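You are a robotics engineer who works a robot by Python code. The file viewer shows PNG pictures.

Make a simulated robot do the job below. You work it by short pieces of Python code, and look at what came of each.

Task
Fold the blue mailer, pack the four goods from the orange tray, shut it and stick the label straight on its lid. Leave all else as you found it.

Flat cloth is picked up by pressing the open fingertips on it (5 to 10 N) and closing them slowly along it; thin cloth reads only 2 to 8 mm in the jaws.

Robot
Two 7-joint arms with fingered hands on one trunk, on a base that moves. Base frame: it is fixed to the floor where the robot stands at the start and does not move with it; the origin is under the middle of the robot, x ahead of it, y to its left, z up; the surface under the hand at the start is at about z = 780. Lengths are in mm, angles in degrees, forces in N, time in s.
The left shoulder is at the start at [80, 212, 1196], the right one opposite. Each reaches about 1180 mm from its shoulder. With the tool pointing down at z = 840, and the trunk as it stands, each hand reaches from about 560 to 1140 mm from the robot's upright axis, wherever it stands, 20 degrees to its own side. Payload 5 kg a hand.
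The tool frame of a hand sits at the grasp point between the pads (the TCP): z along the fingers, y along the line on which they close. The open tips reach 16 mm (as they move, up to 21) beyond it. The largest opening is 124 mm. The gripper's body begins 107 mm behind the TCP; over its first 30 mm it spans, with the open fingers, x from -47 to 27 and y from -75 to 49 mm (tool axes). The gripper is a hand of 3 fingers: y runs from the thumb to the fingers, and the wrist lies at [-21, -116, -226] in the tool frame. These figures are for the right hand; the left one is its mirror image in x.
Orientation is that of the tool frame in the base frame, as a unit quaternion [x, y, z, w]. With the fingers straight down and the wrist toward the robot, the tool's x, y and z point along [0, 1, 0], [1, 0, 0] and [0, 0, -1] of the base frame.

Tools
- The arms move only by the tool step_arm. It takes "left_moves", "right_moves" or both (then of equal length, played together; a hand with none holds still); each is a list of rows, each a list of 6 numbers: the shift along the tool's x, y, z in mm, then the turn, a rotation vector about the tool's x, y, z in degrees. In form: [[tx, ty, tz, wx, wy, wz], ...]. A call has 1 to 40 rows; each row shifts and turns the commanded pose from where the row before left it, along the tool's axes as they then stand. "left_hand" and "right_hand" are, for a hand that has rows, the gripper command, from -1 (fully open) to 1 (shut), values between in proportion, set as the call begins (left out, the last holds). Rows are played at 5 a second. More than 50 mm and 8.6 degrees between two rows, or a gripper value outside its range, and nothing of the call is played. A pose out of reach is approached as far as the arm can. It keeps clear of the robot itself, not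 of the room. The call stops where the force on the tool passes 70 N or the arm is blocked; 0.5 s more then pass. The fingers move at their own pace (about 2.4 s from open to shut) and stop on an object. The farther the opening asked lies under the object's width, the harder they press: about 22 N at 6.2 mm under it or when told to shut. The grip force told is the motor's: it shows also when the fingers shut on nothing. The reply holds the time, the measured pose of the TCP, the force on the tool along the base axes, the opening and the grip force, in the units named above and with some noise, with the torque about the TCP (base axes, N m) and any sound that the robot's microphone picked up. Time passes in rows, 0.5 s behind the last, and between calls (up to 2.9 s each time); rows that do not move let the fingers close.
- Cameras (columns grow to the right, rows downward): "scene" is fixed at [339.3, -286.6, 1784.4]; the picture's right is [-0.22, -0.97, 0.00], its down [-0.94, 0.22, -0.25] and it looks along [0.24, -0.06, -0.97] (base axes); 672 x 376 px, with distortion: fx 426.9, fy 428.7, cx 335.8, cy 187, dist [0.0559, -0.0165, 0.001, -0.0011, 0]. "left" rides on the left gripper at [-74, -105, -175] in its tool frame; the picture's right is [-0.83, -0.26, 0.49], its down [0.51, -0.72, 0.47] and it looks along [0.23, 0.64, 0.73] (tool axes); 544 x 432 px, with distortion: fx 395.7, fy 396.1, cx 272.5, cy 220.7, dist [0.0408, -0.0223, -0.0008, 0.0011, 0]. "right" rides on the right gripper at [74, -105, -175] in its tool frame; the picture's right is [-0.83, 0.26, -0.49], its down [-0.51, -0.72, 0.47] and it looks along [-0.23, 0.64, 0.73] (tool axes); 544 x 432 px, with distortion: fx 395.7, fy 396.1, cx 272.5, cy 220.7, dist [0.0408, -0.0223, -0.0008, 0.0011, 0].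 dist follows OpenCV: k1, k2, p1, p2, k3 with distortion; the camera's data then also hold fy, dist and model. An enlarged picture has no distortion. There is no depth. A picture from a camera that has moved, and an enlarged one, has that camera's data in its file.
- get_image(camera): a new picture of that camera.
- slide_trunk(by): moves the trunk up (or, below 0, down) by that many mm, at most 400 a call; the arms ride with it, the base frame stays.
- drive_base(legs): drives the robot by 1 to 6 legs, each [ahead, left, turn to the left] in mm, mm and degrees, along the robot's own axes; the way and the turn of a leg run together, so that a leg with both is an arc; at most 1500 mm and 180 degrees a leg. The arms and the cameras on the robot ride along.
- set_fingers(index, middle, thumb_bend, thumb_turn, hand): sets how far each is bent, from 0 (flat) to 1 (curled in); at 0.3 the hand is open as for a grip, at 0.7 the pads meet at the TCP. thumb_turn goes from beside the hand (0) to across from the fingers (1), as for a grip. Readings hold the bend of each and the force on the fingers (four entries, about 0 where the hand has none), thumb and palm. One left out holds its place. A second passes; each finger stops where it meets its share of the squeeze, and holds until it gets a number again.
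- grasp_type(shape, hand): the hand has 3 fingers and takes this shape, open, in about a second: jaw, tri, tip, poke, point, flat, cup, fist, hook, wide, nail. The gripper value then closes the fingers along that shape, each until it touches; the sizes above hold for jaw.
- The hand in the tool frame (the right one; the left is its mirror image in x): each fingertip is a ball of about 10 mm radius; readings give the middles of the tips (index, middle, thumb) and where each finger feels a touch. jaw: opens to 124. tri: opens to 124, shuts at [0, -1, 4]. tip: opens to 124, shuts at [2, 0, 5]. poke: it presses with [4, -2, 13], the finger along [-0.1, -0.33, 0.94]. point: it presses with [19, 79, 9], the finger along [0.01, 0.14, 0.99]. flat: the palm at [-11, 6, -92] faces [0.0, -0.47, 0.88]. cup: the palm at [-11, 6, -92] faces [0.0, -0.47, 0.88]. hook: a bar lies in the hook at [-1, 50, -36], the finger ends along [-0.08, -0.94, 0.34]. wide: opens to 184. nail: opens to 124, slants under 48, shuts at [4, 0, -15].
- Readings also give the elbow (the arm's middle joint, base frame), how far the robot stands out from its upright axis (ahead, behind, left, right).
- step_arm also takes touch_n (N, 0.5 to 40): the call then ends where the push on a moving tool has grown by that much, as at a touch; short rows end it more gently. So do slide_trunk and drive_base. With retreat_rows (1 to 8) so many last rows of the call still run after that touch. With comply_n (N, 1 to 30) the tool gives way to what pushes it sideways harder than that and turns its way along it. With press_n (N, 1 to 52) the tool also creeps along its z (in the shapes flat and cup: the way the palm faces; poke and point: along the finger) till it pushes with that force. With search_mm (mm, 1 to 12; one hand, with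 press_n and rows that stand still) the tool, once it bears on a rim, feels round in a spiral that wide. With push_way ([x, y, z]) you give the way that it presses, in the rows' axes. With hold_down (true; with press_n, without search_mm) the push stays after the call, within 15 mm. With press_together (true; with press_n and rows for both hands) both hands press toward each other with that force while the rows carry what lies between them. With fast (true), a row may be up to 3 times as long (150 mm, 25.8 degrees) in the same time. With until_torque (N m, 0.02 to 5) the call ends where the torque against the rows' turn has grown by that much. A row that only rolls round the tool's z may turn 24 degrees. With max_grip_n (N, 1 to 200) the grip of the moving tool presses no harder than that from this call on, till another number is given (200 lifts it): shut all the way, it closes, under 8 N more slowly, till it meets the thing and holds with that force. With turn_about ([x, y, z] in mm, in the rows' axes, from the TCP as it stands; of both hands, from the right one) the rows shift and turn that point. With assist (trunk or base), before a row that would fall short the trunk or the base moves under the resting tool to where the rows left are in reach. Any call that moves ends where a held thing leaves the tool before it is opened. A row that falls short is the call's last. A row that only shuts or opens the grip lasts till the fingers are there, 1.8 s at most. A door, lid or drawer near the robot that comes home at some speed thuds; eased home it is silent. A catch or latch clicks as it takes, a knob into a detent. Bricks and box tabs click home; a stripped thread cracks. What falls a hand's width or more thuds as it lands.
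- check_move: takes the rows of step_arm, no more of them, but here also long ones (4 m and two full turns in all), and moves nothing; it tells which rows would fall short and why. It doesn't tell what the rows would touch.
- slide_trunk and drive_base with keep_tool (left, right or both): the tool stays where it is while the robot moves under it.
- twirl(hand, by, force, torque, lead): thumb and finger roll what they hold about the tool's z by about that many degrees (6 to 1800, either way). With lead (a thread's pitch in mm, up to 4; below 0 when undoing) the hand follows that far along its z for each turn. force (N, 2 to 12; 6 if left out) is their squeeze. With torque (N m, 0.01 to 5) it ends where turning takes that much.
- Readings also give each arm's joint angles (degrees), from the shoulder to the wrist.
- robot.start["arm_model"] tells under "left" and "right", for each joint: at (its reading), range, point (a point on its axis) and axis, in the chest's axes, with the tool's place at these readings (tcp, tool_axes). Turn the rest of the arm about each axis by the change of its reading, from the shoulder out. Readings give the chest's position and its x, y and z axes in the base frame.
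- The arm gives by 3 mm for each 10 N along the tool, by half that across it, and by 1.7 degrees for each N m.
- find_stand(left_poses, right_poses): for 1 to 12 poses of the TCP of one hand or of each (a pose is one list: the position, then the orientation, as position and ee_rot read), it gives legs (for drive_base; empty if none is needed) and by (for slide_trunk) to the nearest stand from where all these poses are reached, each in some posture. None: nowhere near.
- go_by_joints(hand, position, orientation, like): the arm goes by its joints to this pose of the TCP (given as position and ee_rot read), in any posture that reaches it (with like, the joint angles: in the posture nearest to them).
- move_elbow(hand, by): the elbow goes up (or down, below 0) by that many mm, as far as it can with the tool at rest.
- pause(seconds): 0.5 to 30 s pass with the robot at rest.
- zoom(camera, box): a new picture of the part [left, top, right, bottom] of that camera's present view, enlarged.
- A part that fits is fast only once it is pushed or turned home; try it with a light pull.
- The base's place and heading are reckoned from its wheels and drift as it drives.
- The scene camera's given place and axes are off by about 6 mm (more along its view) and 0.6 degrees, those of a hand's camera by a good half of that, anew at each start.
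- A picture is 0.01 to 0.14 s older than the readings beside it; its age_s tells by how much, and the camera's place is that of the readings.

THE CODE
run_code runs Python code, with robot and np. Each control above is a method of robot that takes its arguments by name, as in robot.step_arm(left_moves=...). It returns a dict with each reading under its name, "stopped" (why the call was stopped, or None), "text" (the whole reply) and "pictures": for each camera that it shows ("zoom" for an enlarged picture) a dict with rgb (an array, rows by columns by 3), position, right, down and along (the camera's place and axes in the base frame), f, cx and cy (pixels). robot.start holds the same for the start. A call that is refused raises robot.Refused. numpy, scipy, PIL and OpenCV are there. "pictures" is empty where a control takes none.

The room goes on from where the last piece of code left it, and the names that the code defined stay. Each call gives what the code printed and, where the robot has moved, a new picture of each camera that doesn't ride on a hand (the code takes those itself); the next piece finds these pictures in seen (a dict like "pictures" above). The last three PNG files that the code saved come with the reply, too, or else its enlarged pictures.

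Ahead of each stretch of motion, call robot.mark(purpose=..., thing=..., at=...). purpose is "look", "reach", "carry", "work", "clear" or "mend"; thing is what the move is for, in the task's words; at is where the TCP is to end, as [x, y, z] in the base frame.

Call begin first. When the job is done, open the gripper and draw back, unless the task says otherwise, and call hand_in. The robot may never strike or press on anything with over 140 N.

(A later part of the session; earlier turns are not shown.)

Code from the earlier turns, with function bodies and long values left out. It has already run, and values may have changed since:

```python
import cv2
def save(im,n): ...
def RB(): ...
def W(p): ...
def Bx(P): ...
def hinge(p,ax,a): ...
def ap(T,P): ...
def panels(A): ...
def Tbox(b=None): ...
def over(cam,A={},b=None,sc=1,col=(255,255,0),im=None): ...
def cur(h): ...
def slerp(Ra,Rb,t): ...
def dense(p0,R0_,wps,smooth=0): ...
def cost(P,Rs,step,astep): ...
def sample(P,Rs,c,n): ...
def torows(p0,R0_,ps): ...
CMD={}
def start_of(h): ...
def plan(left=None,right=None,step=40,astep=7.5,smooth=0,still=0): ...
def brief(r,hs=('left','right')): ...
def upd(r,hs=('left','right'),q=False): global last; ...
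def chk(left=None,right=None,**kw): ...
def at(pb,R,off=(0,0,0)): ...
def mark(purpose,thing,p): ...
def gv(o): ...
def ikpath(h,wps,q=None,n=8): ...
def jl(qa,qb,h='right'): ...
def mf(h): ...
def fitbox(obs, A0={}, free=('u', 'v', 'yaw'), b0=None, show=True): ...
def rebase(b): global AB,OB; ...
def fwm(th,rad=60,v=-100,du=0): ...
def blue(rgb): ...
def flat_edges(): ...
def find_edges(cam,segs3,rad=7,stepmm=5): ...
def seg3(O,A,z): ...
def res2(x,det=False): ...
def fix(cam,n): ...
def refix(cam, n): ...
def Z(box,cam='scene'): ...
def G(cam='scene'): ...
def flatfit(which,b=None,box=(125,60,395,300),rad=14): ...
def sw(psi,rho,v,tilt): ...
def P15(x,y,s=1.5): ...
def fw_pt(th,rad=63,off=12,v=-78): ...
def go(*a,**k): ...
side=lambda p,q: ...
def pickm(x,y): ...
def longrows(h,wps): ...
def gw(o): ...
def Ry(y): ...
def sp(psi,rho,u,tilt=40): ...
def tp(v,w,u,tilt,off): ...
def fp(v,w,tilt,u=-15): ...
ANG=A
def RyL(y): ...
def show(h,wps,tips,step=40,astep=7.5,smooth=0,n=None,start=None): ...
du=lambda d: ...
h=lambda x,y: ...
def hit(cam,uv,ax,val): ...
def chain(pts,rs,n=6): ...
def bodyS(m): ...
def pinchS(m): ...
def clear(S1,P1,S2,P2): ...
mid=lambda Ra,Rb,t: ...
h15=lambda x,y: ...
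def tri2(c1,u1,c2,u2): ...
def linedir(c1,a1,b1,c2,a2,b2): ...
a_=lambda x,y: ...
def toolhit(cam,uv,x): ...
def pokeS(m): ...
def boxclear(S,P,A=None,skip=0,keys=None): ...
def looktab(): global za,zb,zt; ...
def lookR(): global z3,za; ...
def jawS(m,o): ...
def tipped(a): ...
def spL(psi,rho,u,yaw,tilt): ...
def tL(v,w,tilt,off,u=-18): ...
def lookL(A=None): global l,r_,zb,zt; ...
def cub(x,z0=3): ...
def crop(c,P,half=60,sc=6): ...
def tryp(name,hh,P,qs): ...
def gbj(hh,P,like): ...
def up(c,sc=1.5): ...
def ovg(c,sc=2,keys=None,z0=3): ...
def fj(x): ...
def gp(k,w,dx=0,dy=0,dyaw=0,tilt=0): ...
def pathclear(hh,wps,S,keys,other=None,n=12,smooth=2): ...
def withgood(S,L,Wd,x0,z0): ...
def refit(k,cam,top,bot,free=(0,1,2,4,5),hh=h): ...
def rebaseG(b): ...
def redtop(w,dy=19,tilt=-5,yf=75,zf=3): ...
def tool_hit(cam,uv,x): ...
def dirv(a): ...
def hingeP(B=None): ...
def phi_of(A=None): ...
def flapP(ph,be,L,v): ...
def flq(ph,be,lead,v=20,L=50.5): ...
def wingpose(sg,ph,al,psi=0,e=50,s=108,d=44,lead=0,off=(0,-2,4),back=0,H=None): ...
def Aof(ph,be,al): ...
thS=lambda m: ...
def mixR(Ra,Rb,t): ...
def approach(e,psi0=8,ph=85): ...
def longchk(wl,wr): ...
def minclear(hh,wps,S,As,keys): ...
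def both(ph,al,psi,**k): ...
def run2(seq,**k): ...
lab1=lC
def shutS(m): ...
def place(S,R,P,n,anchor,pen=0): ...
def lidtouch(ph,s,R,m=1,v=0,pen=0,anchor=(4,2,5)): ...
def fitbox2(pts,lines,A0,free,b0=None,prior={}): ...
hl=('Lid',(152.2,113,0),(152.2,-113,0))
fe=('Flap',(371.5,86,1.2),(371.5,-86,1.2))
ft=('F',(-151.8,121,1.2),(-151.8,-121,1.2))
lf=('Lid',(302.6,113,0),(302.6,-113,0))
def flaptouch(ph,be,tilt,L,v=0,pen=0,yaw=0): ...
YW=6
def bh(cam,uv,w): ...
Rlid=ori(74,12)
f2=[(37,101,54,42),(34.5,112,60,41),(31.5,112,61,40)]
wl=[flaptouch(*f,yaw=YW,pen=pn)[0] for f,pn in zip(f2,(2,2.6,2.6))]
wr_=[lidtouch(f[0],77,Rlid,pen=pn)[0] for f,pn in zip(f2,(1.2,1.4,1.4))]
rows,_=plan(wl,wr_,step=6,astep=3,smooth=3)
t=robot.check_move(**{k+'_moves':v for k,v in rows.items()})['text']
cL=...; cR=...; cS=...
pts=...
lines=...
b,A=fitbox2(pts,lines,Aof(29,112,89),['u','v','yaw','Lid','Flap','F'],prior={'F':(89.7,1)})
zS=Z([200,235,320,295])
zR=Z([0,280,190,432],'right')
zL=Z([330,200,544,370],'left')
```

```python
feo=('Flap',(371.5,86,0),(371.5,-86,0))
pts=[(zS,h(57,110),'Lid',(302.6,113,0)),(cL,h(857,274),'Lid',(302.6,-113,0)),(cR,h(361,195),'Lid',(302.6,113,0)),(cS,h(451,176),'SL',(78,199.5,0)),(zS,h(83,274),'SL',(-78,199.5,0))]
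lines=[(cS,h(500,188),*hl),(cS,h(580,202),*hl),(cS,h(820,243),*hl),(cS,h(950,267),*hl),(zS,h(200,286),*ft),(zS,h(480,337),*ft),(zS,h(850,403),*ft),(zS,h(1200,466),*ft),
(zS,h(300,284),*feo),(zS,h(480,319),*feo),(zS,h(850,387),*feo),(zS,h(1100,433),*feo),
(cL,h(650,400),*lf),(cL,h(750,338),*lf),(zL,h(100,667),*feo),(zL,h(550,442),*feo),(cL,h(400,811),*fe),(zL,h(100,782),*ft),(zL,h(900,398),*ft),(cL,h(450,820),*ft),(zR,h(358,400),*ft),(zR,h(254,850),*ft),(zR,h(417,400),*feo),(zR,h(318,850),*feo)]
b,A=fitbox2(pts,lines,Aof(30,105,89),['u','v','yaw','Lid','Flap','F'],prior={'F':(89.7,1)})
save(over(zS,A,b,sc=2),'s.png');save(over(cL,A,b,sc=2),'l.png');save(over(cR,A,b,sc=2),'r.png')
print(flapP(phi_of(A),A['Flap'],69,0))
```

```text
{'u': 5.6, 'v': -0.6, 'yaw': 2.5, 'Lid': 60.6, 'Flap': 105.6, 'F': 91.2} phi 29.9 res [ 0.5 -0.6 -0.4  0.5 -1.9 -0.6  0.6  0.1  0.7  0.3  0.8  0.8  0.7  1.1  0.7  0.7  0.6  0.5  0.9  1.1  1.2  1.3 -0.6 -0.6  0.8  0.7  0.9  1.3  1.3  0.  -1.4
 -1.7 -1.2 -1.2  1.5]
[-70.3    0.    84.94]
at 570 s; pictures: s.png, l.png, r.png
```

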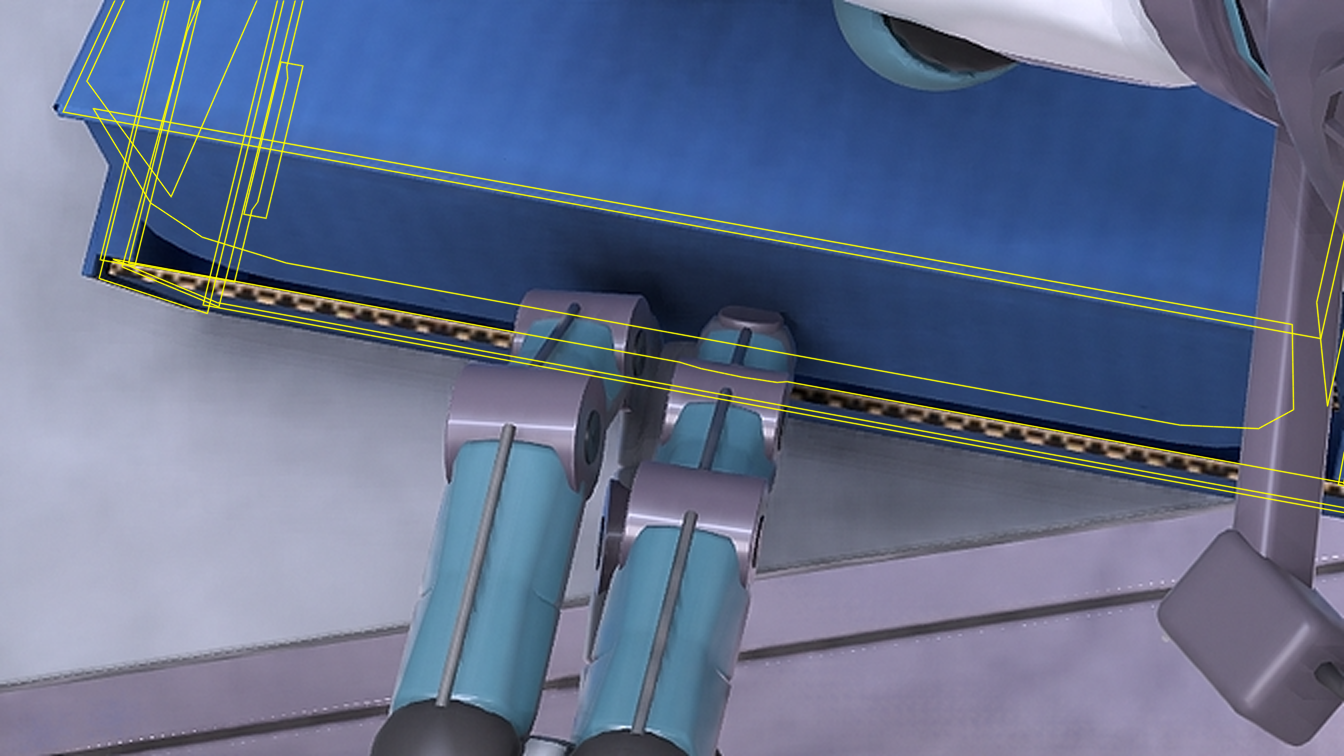

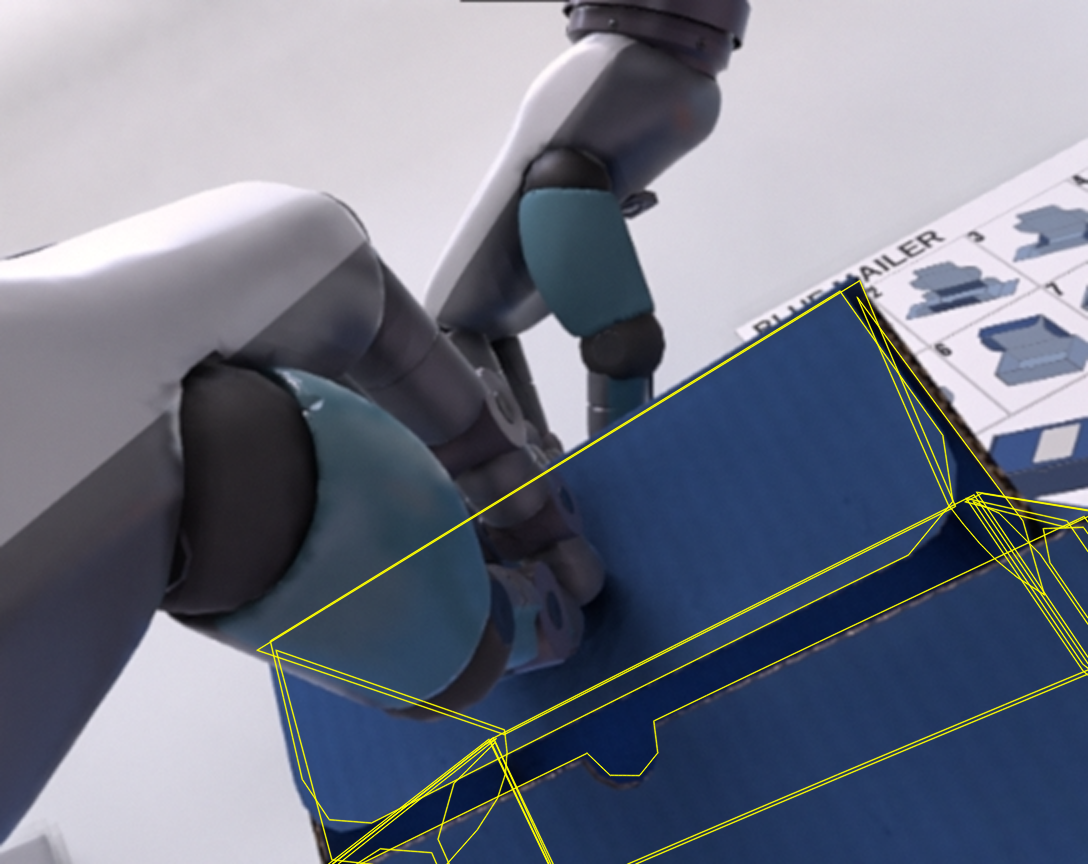

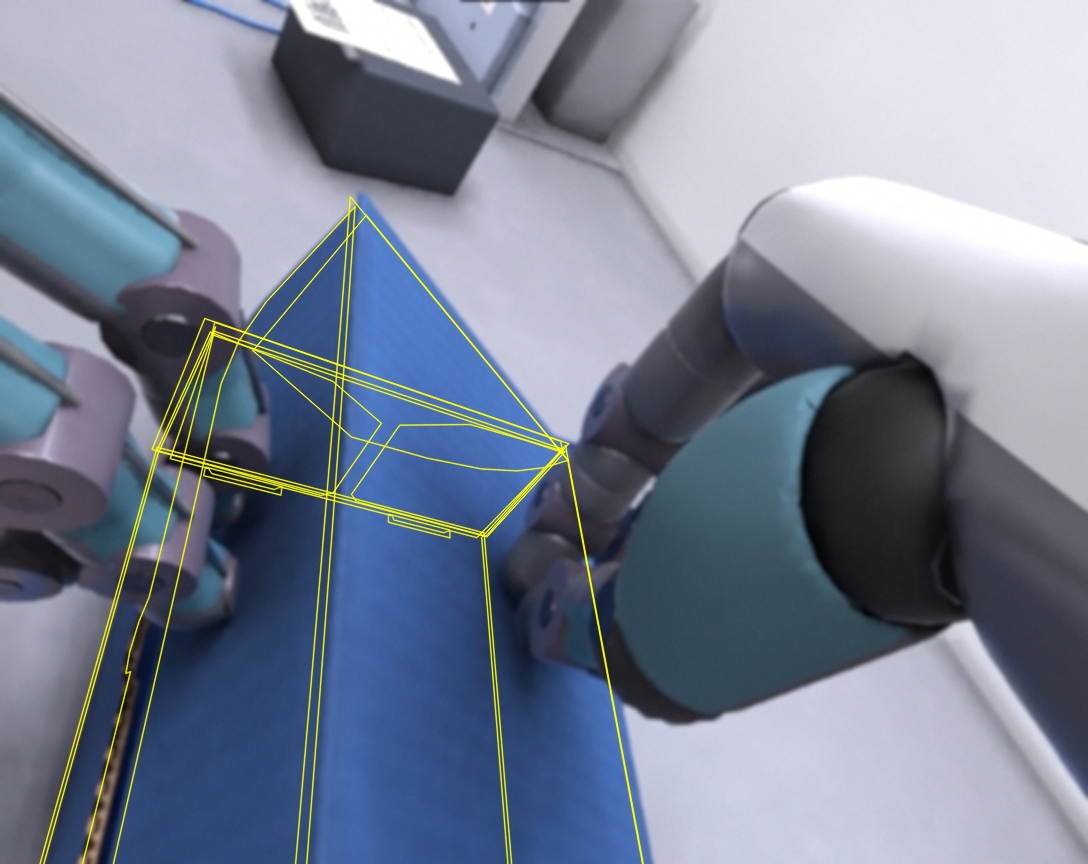

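```python
rebaseG(b);ANG.update({'Lid':A['Lid'],'Flap':A['Flap']})
pl,Rl=CMD['left'];pr,Rr=CMD['right']
print(Bx(pl).round(1),Bx(pr).round(1),Bx(cur('left')[0]).round(1),Bx(cur('right')[0]).round(1))
D=lambda v:RB()@np.array(v,float)
def dlid(p0,p1,s): return s*(dirv(p1)-dirv(p0))
sR=np.hypot(*(Bx(cur('right')[0])-hingeP())[[0,2]]-np.array([8,13])*1.0);print('sR',sR)
wl=[];wr_=[]
for ph,ex,lag in [(29.3,3.5,1.5),(27,5.5,3),(23.5,6,3.5)]:
    dl=flapP(ph,105.6,41,0)-flapP(29.9,105.6,41,0)+np.array([ex,0,lag])
    dr=dlid(29.9,ph,82)+np.array([-.3*(29.9-ph)/3,0,-.5])
    wl.append((pl+D(dl),Rl));wr_.append((pr+D(dr),Rr));print(dl.round(1),dr.round(1),boxclear(shutS(-1),wl[-1],keys=['F']))
rows,_=plan(wl,wr_,step=3.5,astep=3,smooth=2);t=robot.check_move(**{k+'_moves':v for k,v in rows.items()})['text'];print(len(rows['left']),t)
if 'short' not in t:
    mark('work','front flap of the mailer',wl[-1][0])
    r=go(left=wl,right=wr_,step=3.5,astep=3,smooth=2,still=2)
    print([(k,(RB().T@np.array(r[k])).round(1)) for k in r if 'mean' in k])
    cS=Z([170,150,370,305]);cL=G('left');cR=G('right')
    A=Aof(23.5,110,89)
    save(over(cS,A,sc=2),'s.png');save(cv2.resize(cL['rgb'],None,fx=2,fy=2,interpolation=cv2.INTER_CUBIC),'l.png');save(cv2.resize(cR['rgb'],None,fx=2,fy=2,interpolation=cv2.INTER_CUBIC),'r.png')
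```

```text
box at [ 511.   -171.93] -22.825359857827635
[-79.6  -1.4 118.1] [ 14.1  -4.  130.3] [-83.1  -1.9 118.4] [ 15.4  -2.8 132.6]
sR 81.82171638410944
[3.1 0.  0. ] [-0.5  0.  -1.2] {'F': (23, 2)}
[ 3.9  0.  -4.2] [-2.3  0.  -4.1] {'F': (19, 2)}
[  2.9   0.  -12.4] [-4.8  0.  -8.7] {'F': (11, 2)}
5 every row is in reach
left fingertips at the last pose, as now bent (base frame): [[443.0, -154.0, 888.0], [450.0, -131.0, 889.0], [440.0, -141.0, 882.0]]
right fingertips at the last pose, as now bent (base frame): [[519.0, -165.0, 899.0], [533.0, -184.0, 899.0], [517.0, -181.0, 900.0]]
  !! left off by [-3.3 -0.4 -1.7], 0.5 deg
  !! right off by [1.4 2.4 3.2], 0.6 deg
t=572.1 stop=None
 L tcp [-79.9  -1.8 104. ] F [-4.1  0.8 -0.9] open 0.0 grip 22.5 ff [0.1, 0.0, 0.0, 0.1, 0.0, 0.0] tips [[-74.0, -10.5, 105.7], [-74.8, 14.7, 105.8], [-80.1, 1.3, 97.6]]
 R tcp [ 10.8  -1.6 124.9] F [ 3.5 -0.7  5.6] open 0.0 grip 21.5 ff [0.1, 0.0, 0.0, 0.0, 0.0, 0.0] tips [[6.2, 9.9, 121.6], [26.0, -2.9, 121.7], [11.2, -3.3, 123.1]]
  left_mean force: [-3.93, 2.27, -1.41]
  right_mean force: [4.33, -1.96, 6.5]
  left joints allow a turn about the tool's z of: [310.0, -160.0]
  right joints allow a turn about the tool's z of: [10.0, -360.0]
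[('left_mean force', array([-4.5,  0.6, -1.4])), ('right_mean force', array([ 4.8, -0.1,  6.5]))]
at 575 s; pictures: scene, s.png, l.png, r.png
```

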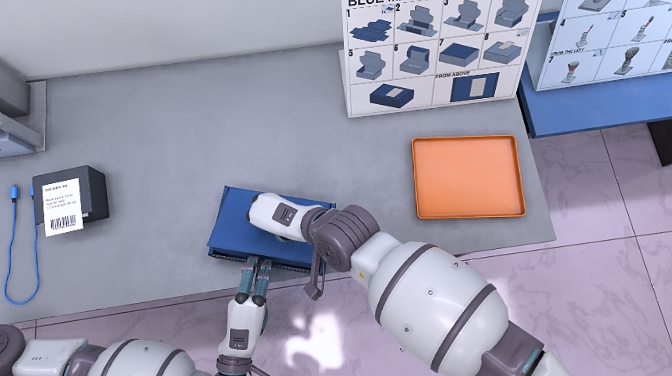

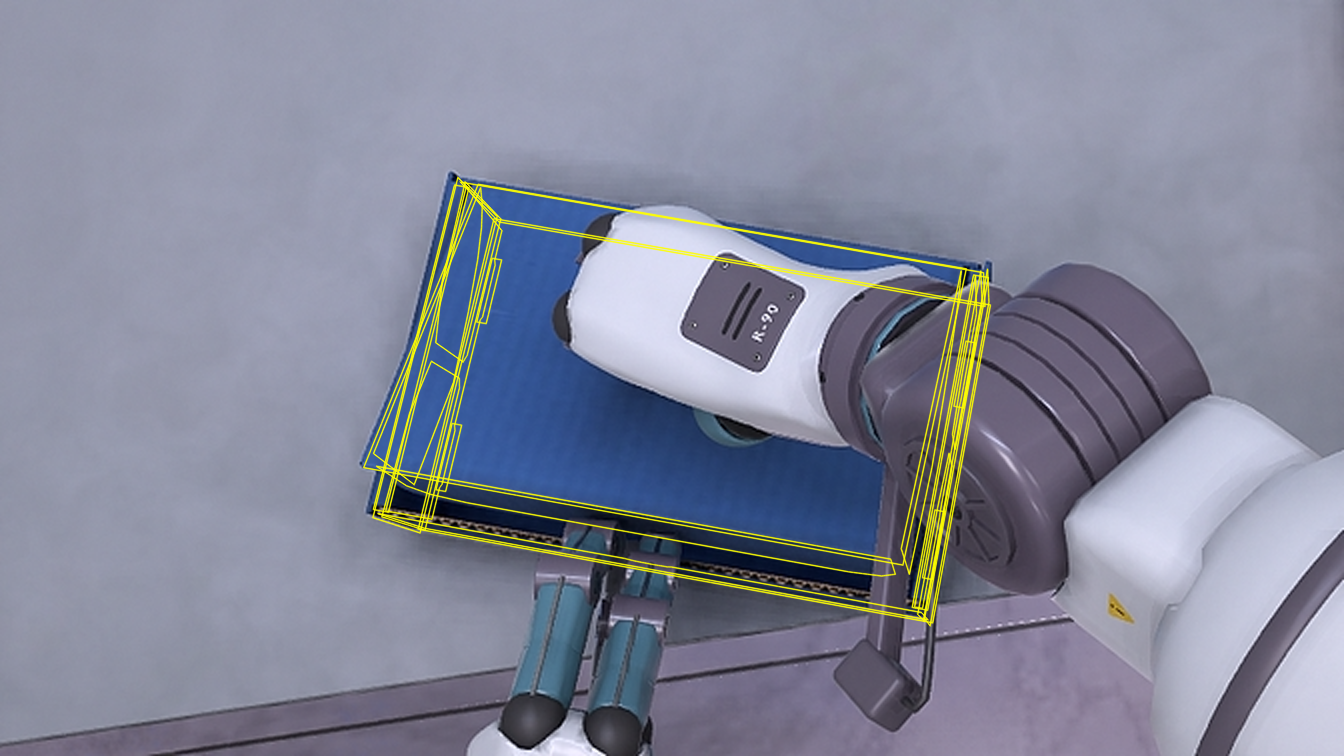

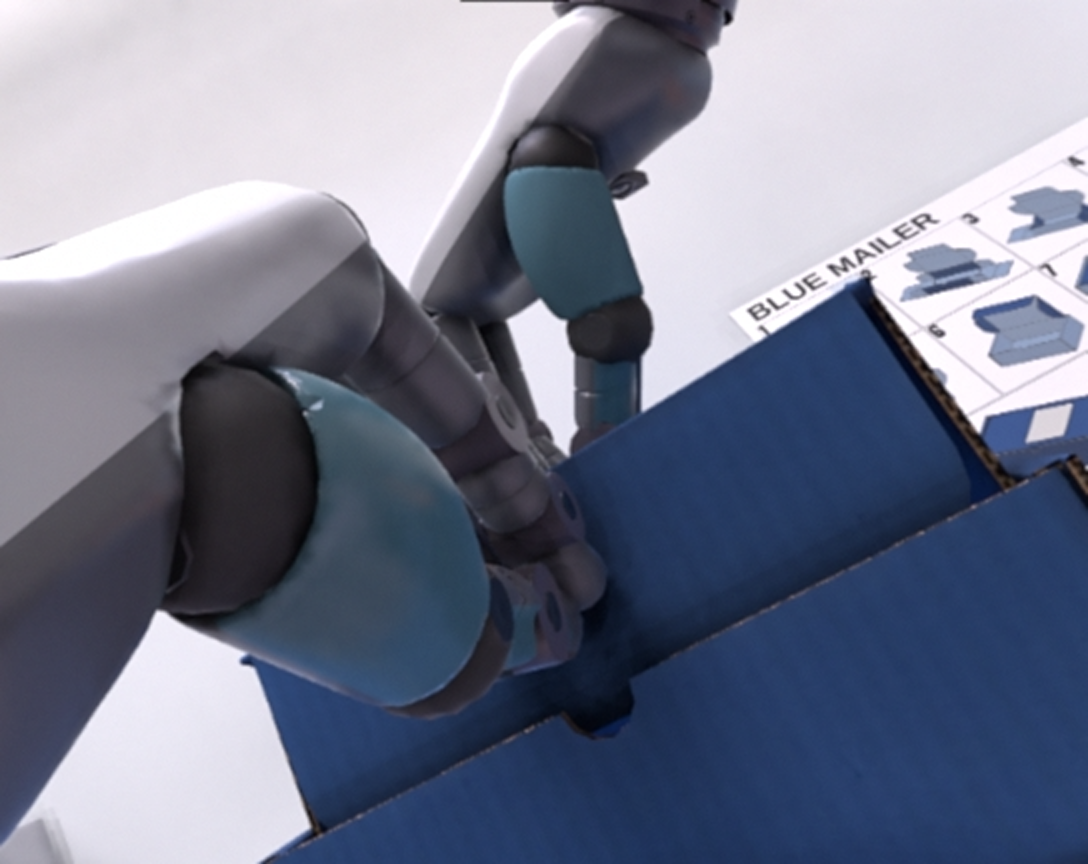

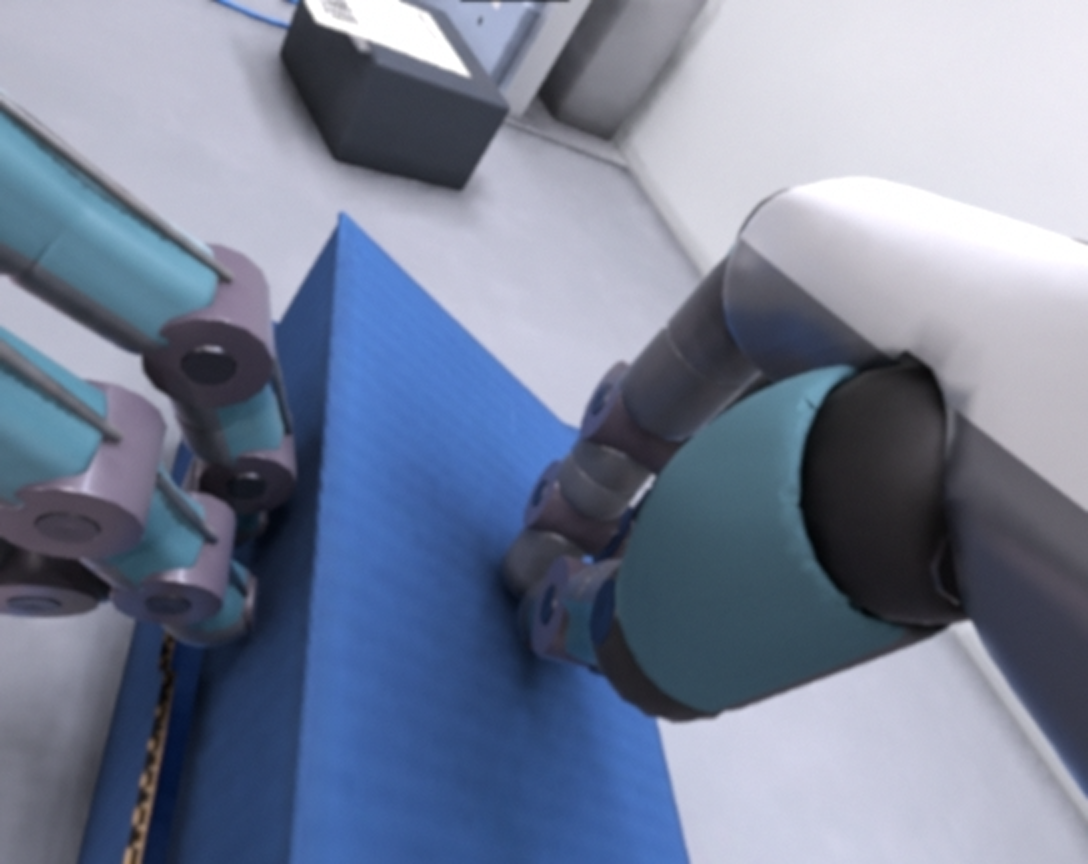

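```python
pl,Rl=CMD['left'];pr,Rr=CMD['right']
Pz,i=lidtouch(0.5,76,Rr,pen=3.5);print(Bx(pr).round(1),Bx(Pz[0]).round(1),i)
prb=Bx(pr);pzb=Bx(Pz[0]);endR=np.array([prb[0]-3,prb[1],pzb[2]])
# stage 1: both go down 3 degrees; stage 2: left lets go, right goes on down
wl1=[(pl+D([-2.5,0,-5]),Rl)];wr1=[(pr+D([-1.2,0,-4]),Rr)]
plb=Bx(wl1[0][0]);wl2=[(W(plb+[-14,0,-2]),Rl),(W([-104,-12,80]),Rl),(W([-101,-20,52]),Rl)]
wr2=[(W(endR),Rr)]
rowsL=torows(pl,Rl,[(pl+(wl1[0][0]-pl)*t,Rl) for t in(.5,1)]);rowsR=torows(pr,Rr,[(pr+(wr1[0][0]-pr)*t,Rr) for t in(.5,1)])
P,Rs=dense(*wl1[0],wl2,6);n=8;c=cost(P,Rs,10,7.5);sl=sample(P,Rs,c,n)
sr=[(wr1[0][0]+(W(endR)-wr1[0][0])*t,Rr) for t in np.arange(1,n+1)/n]
rowsL+=torows(*wl1[0],sl)+[[0]*6]*2;rowsR+=torows(*wr1[0],sr)+[[0]*6]*2
for a,b_ in zip(sl,sr): print(Bx(a[0]).round(0),Bx(b_[0]).round(0),boxclear(shutS(-1),a,keys=['F']))
t=robot.check_move(left_moves=rowsL,right_moves=rowsR)['text'];print(t)
if 'short' not in t:
    mark('work','lid of the mailer',W(endR))
    r=robot.step_arm(left_moves=rowsL,right_moves=rowsR);upd(r)
    if r['stopped']: CMD.clear()
    else: CMD['left']=sl[-1];CMD['right']=sr[-1]
    print([(k,(RB().T@np.array(r[k])).round(1)) for k in r if 'mean' in k])
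    cS=Z([170,150,370,305]);cL=G('left');cR=G('right')
    A=Aof(0.5,90,89)
    save(over(cS,A,sc=2),'s.png');save(cv2.resize(cL['rgb'],None,fx=2,fy=2,interpolation=cv2.INTER_CUBIC),'l.png');save(cv2.resize(cR['rgb'],None,fx=2,fy=2,interpolation=cv2.INTER_CUBIC),'r.png')
```

```text
[  9.4  -4.  121.7] [ 4.1 -4.1 91.7] 5
[-87.  -1. 100.] [  8.  -4. 114.] {'F': (10, 2)}
[-94.  -3.  96.] [  8.  -4. 111.] {'F': (11, 5)}
[-98.  -6.  90.] [  8.  -4. 108.] {'F': (10, 3)}
[-102.  -10.   83.] [  7.  -4. 105.] {'F': (8, 3)}
[-103.  -13.   76.] [  7.  -4. 101.] {'F': (8, 3)}
[-103.  -15.   68.] [ 7. -4. 98.] {'F': (8, 3)}
[-102.  -18.   60.] [ 7. -4. 95.] {'F': (7, 3)}
[-101.  -20.   52.] [ 6. -4. 92.] {'F': (6, 3)}
every row is in reach
left fingertips at the last pose, as now bent (base frame): [[412.0, -161.0, 834.0], [421.0, -139.0, 835.0], [410.0, -148.0, 827.0]]
right fingertips at the last pose, as now bent (base frame): [[516.0, -164.0, 869.0], [530.0, -183.0, 869.0], [515.0, -178.0, 870.0]]
t=579.6 stop=None
 L tcp [-101.9  -20.7   51.4] F [0.2 0.4 0. ] open 0.0 grip 22.0 ff [0.0, 0.1, 0.0, 0.0, 0.1, 0.1] tips [[-94.9, -29.7, 53.5], [-95.4, -4.3, 53.6], [-102.6, -17.3, 46.9]]
 R tcp [ 5.8 -3.  94.8] F [ 0.4 -0.6  4.9] open 0.0 grip 21.9 ff [0.0, 0.1, 0.0, 0.0, 0.0, 0.1] tips [[1.2, 8.6, 91.5], [21.0, -4.2, 91.6], [5.9, -4.0, 92.7]]
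  left_mean force: [-0.11, -0.03, -0.54]
  right_mean force: [0.07, -0.63, 4.34]
  left joints allow a turn about the tool's z of: [300.0, -150.0]
  right joints allow a turn about the tool's z of: [10.0, -350.0]
[('left_mean force', array([-0.1, -0.1, -0.5])), ('right_mean force', array([ 0.3, -0.6,  4.3]))]
at 582 s; pictures: scene, s.png, l.png, r.png
```

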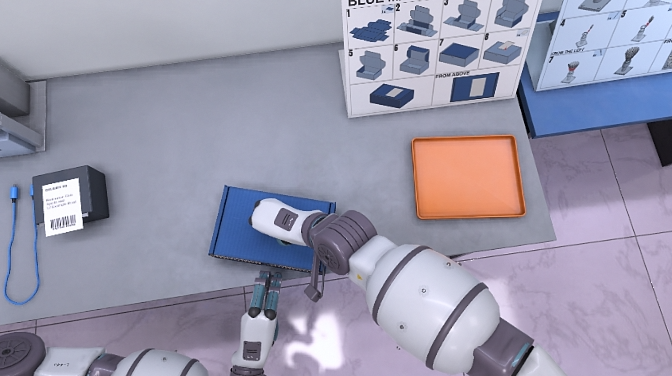

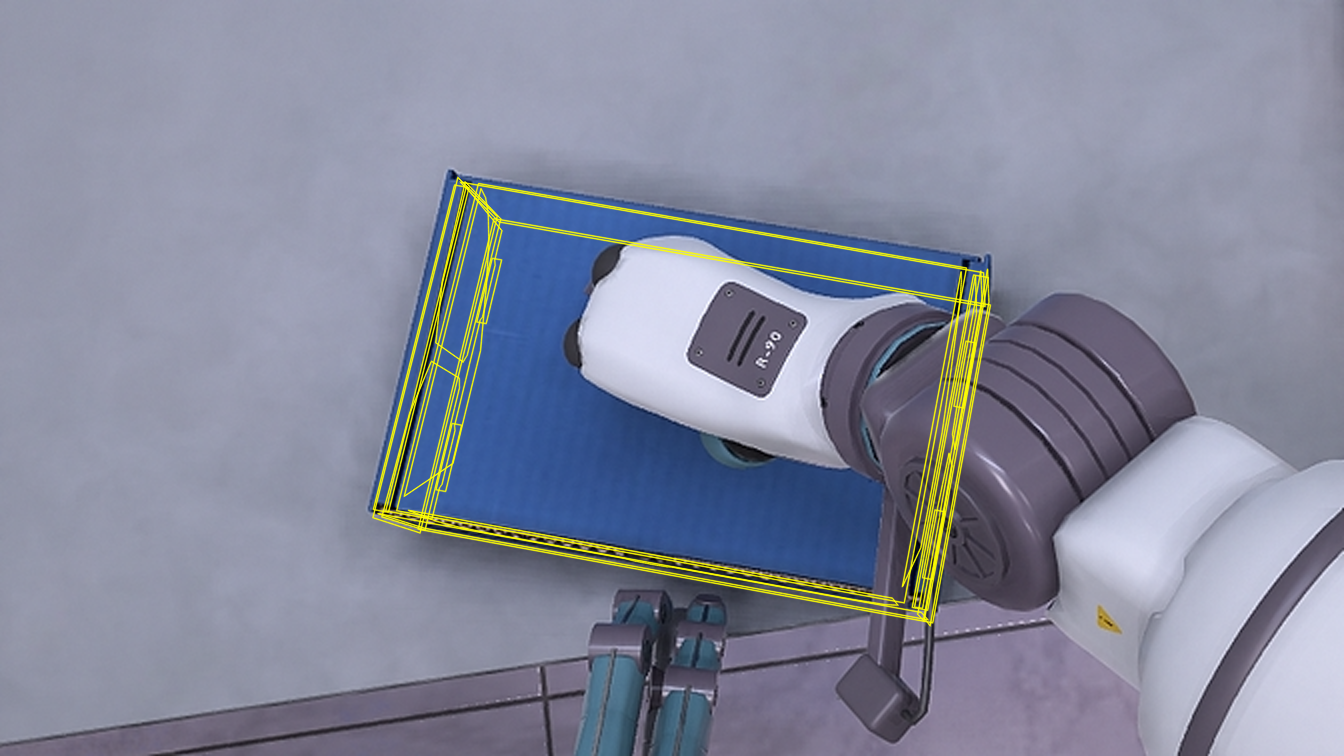

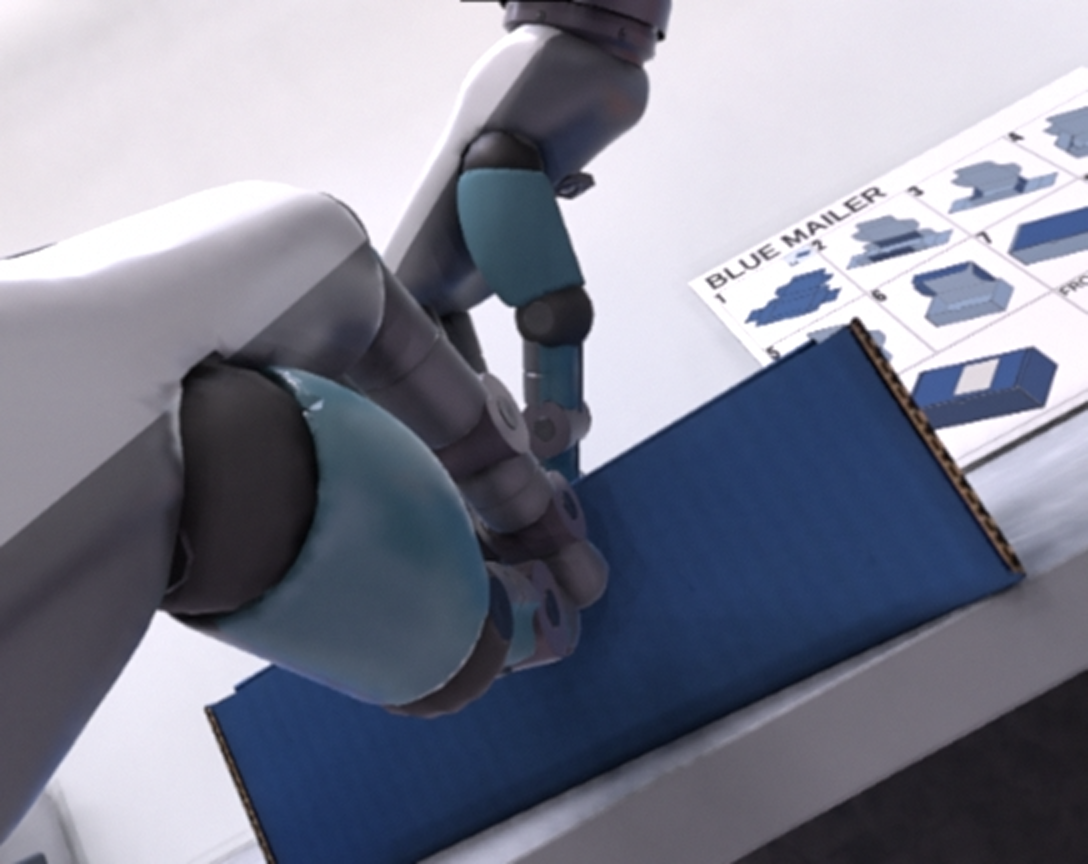

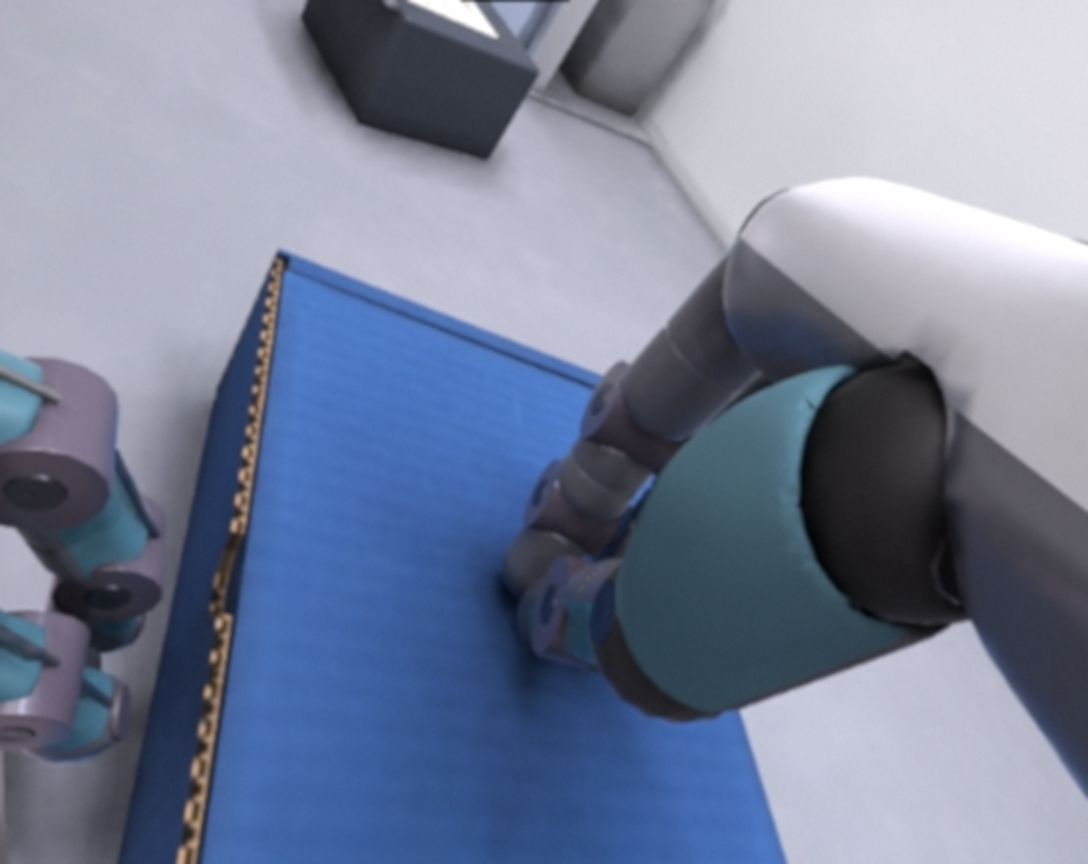

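```python
pr,Rr=CMD['right']
mark('work','lid of the mailer',pr+[0,0,-8])
r=go(right=[(pr+D([0,0,-8]),Rr)],step=2.7,still=3)
print([(k,(RB().T@np.array(r[k])).round(1)) for k in r if 'mean' in k])
cS=Z([170,150,370,305]);cL=G('left');cR=G('right')
save(cv2.resize(cS['rgb'],None,fx=2,fy=2,interpolation=cv2.INTER_CUBIC),'s.png');save(cv2.resize(cL['rgb'],None,fx=2,fy=2,interpolation=cv2.INTER_CUBIC),'l.png');save(cv2.resize(cR['rgb'],None,fx=2,fy=2,interpolation=cv2.INTER_CUBIC),'r.png')
```

```text
!! right off by [-1.1  1.   7.5], 0.4 deg
t=584.6 stop=None
 R tcp [ 5.3 -3.1 91.1] F [-0.7 -3.1 13.7] open 0.0 grip 22.2 ff [0.1, 0.0, 0.0, 0.0, 0.0, 0.0] tips [[0.7, 8.5, 87.9], [20.5, -4.3, 88.0], [5.4, -4.1, 89.1]]
  left_mean force: [-0.18, -0.01, -0.02]
  right_mean force: [-2.6, -1.81, 13.48]
  right joints allow a turn about the tool's z of: [10.0, -360.0]
[('left_mean force', array([-0.2, -0.1, -0. ])), ('right_mean force', array([-1.7, -2.7, 13.5]))]
at 587 s; pictures: scene, s.png, l.png, r.png
```

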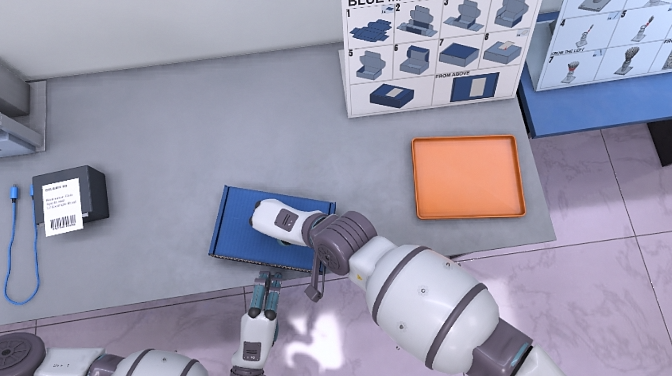

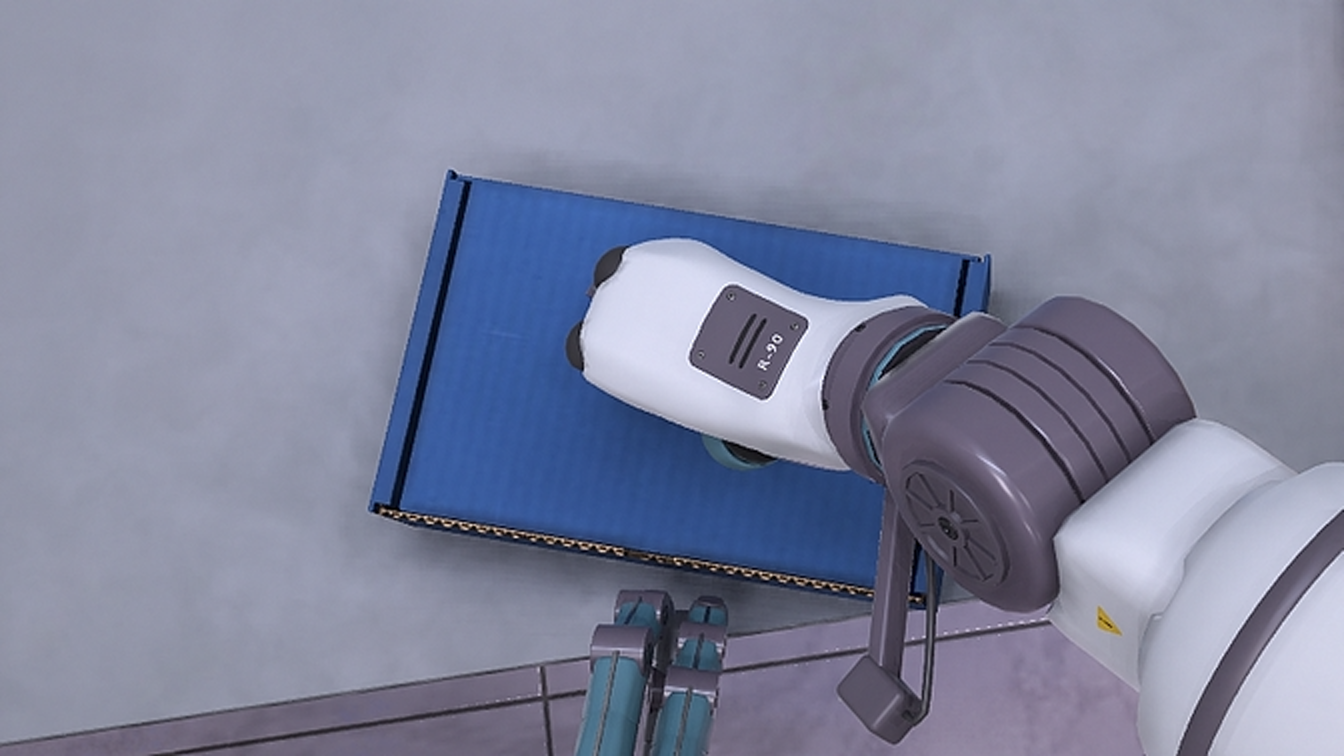

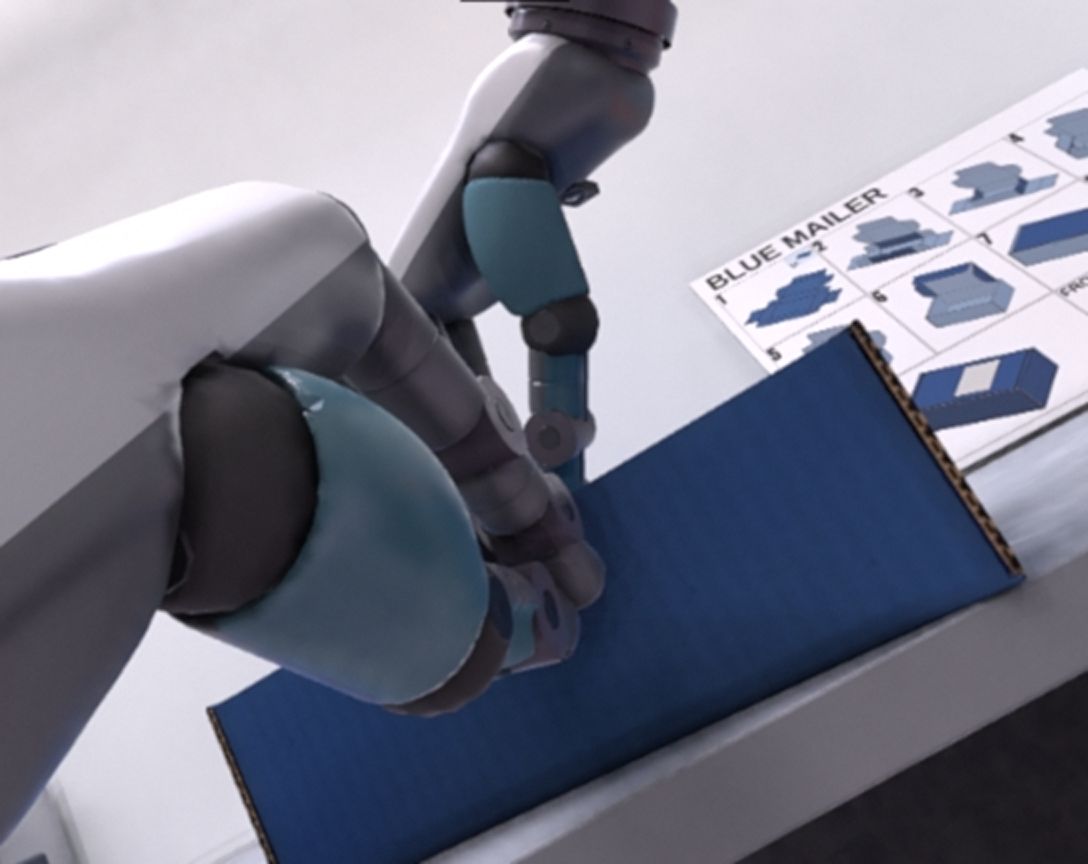

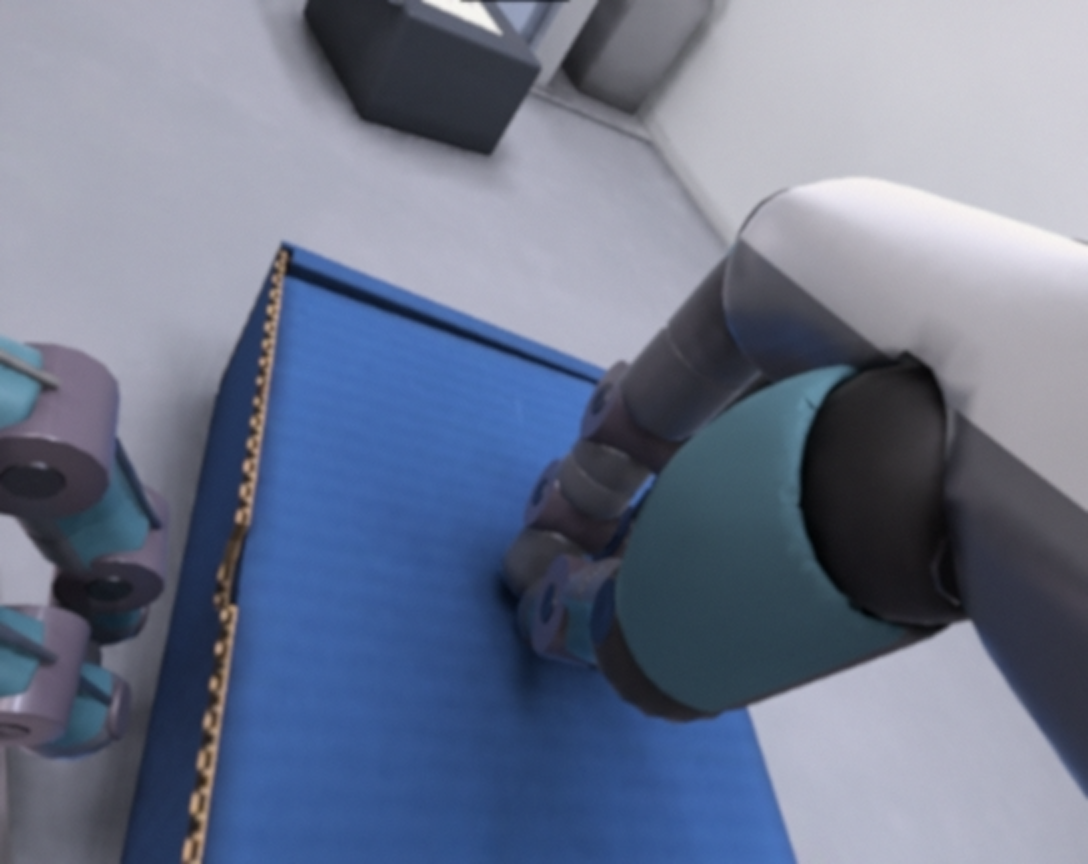

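```python
zS=Z([15,150,135,250]);save(cv2.resize(zS['rgb'],None,fx=1.6,fy=1.6,interpolation=cv2.INTER_CUBIC),'s.png');print(zS['rgb'].shape)
save(cv2.resize(lab1['rgb'],None,fx=2,fy=2,interpolation=cv2.INTER_CUBIC),'l.png');print(lab1['position'],lab1['along'])
zI=Z([340,0,535,120]);save(cv2.resize(zI['rgb'],None,fx=2,fy=2,interpolation=cv2.INTER_CUBIC),'i.png')
```

```text
(378, 672, 3)
[ 499.91  -80.1  1163.61] [ 0.5   0.17 -0.85]
at 591 s; pictures: s.png, l.png, i.png
```

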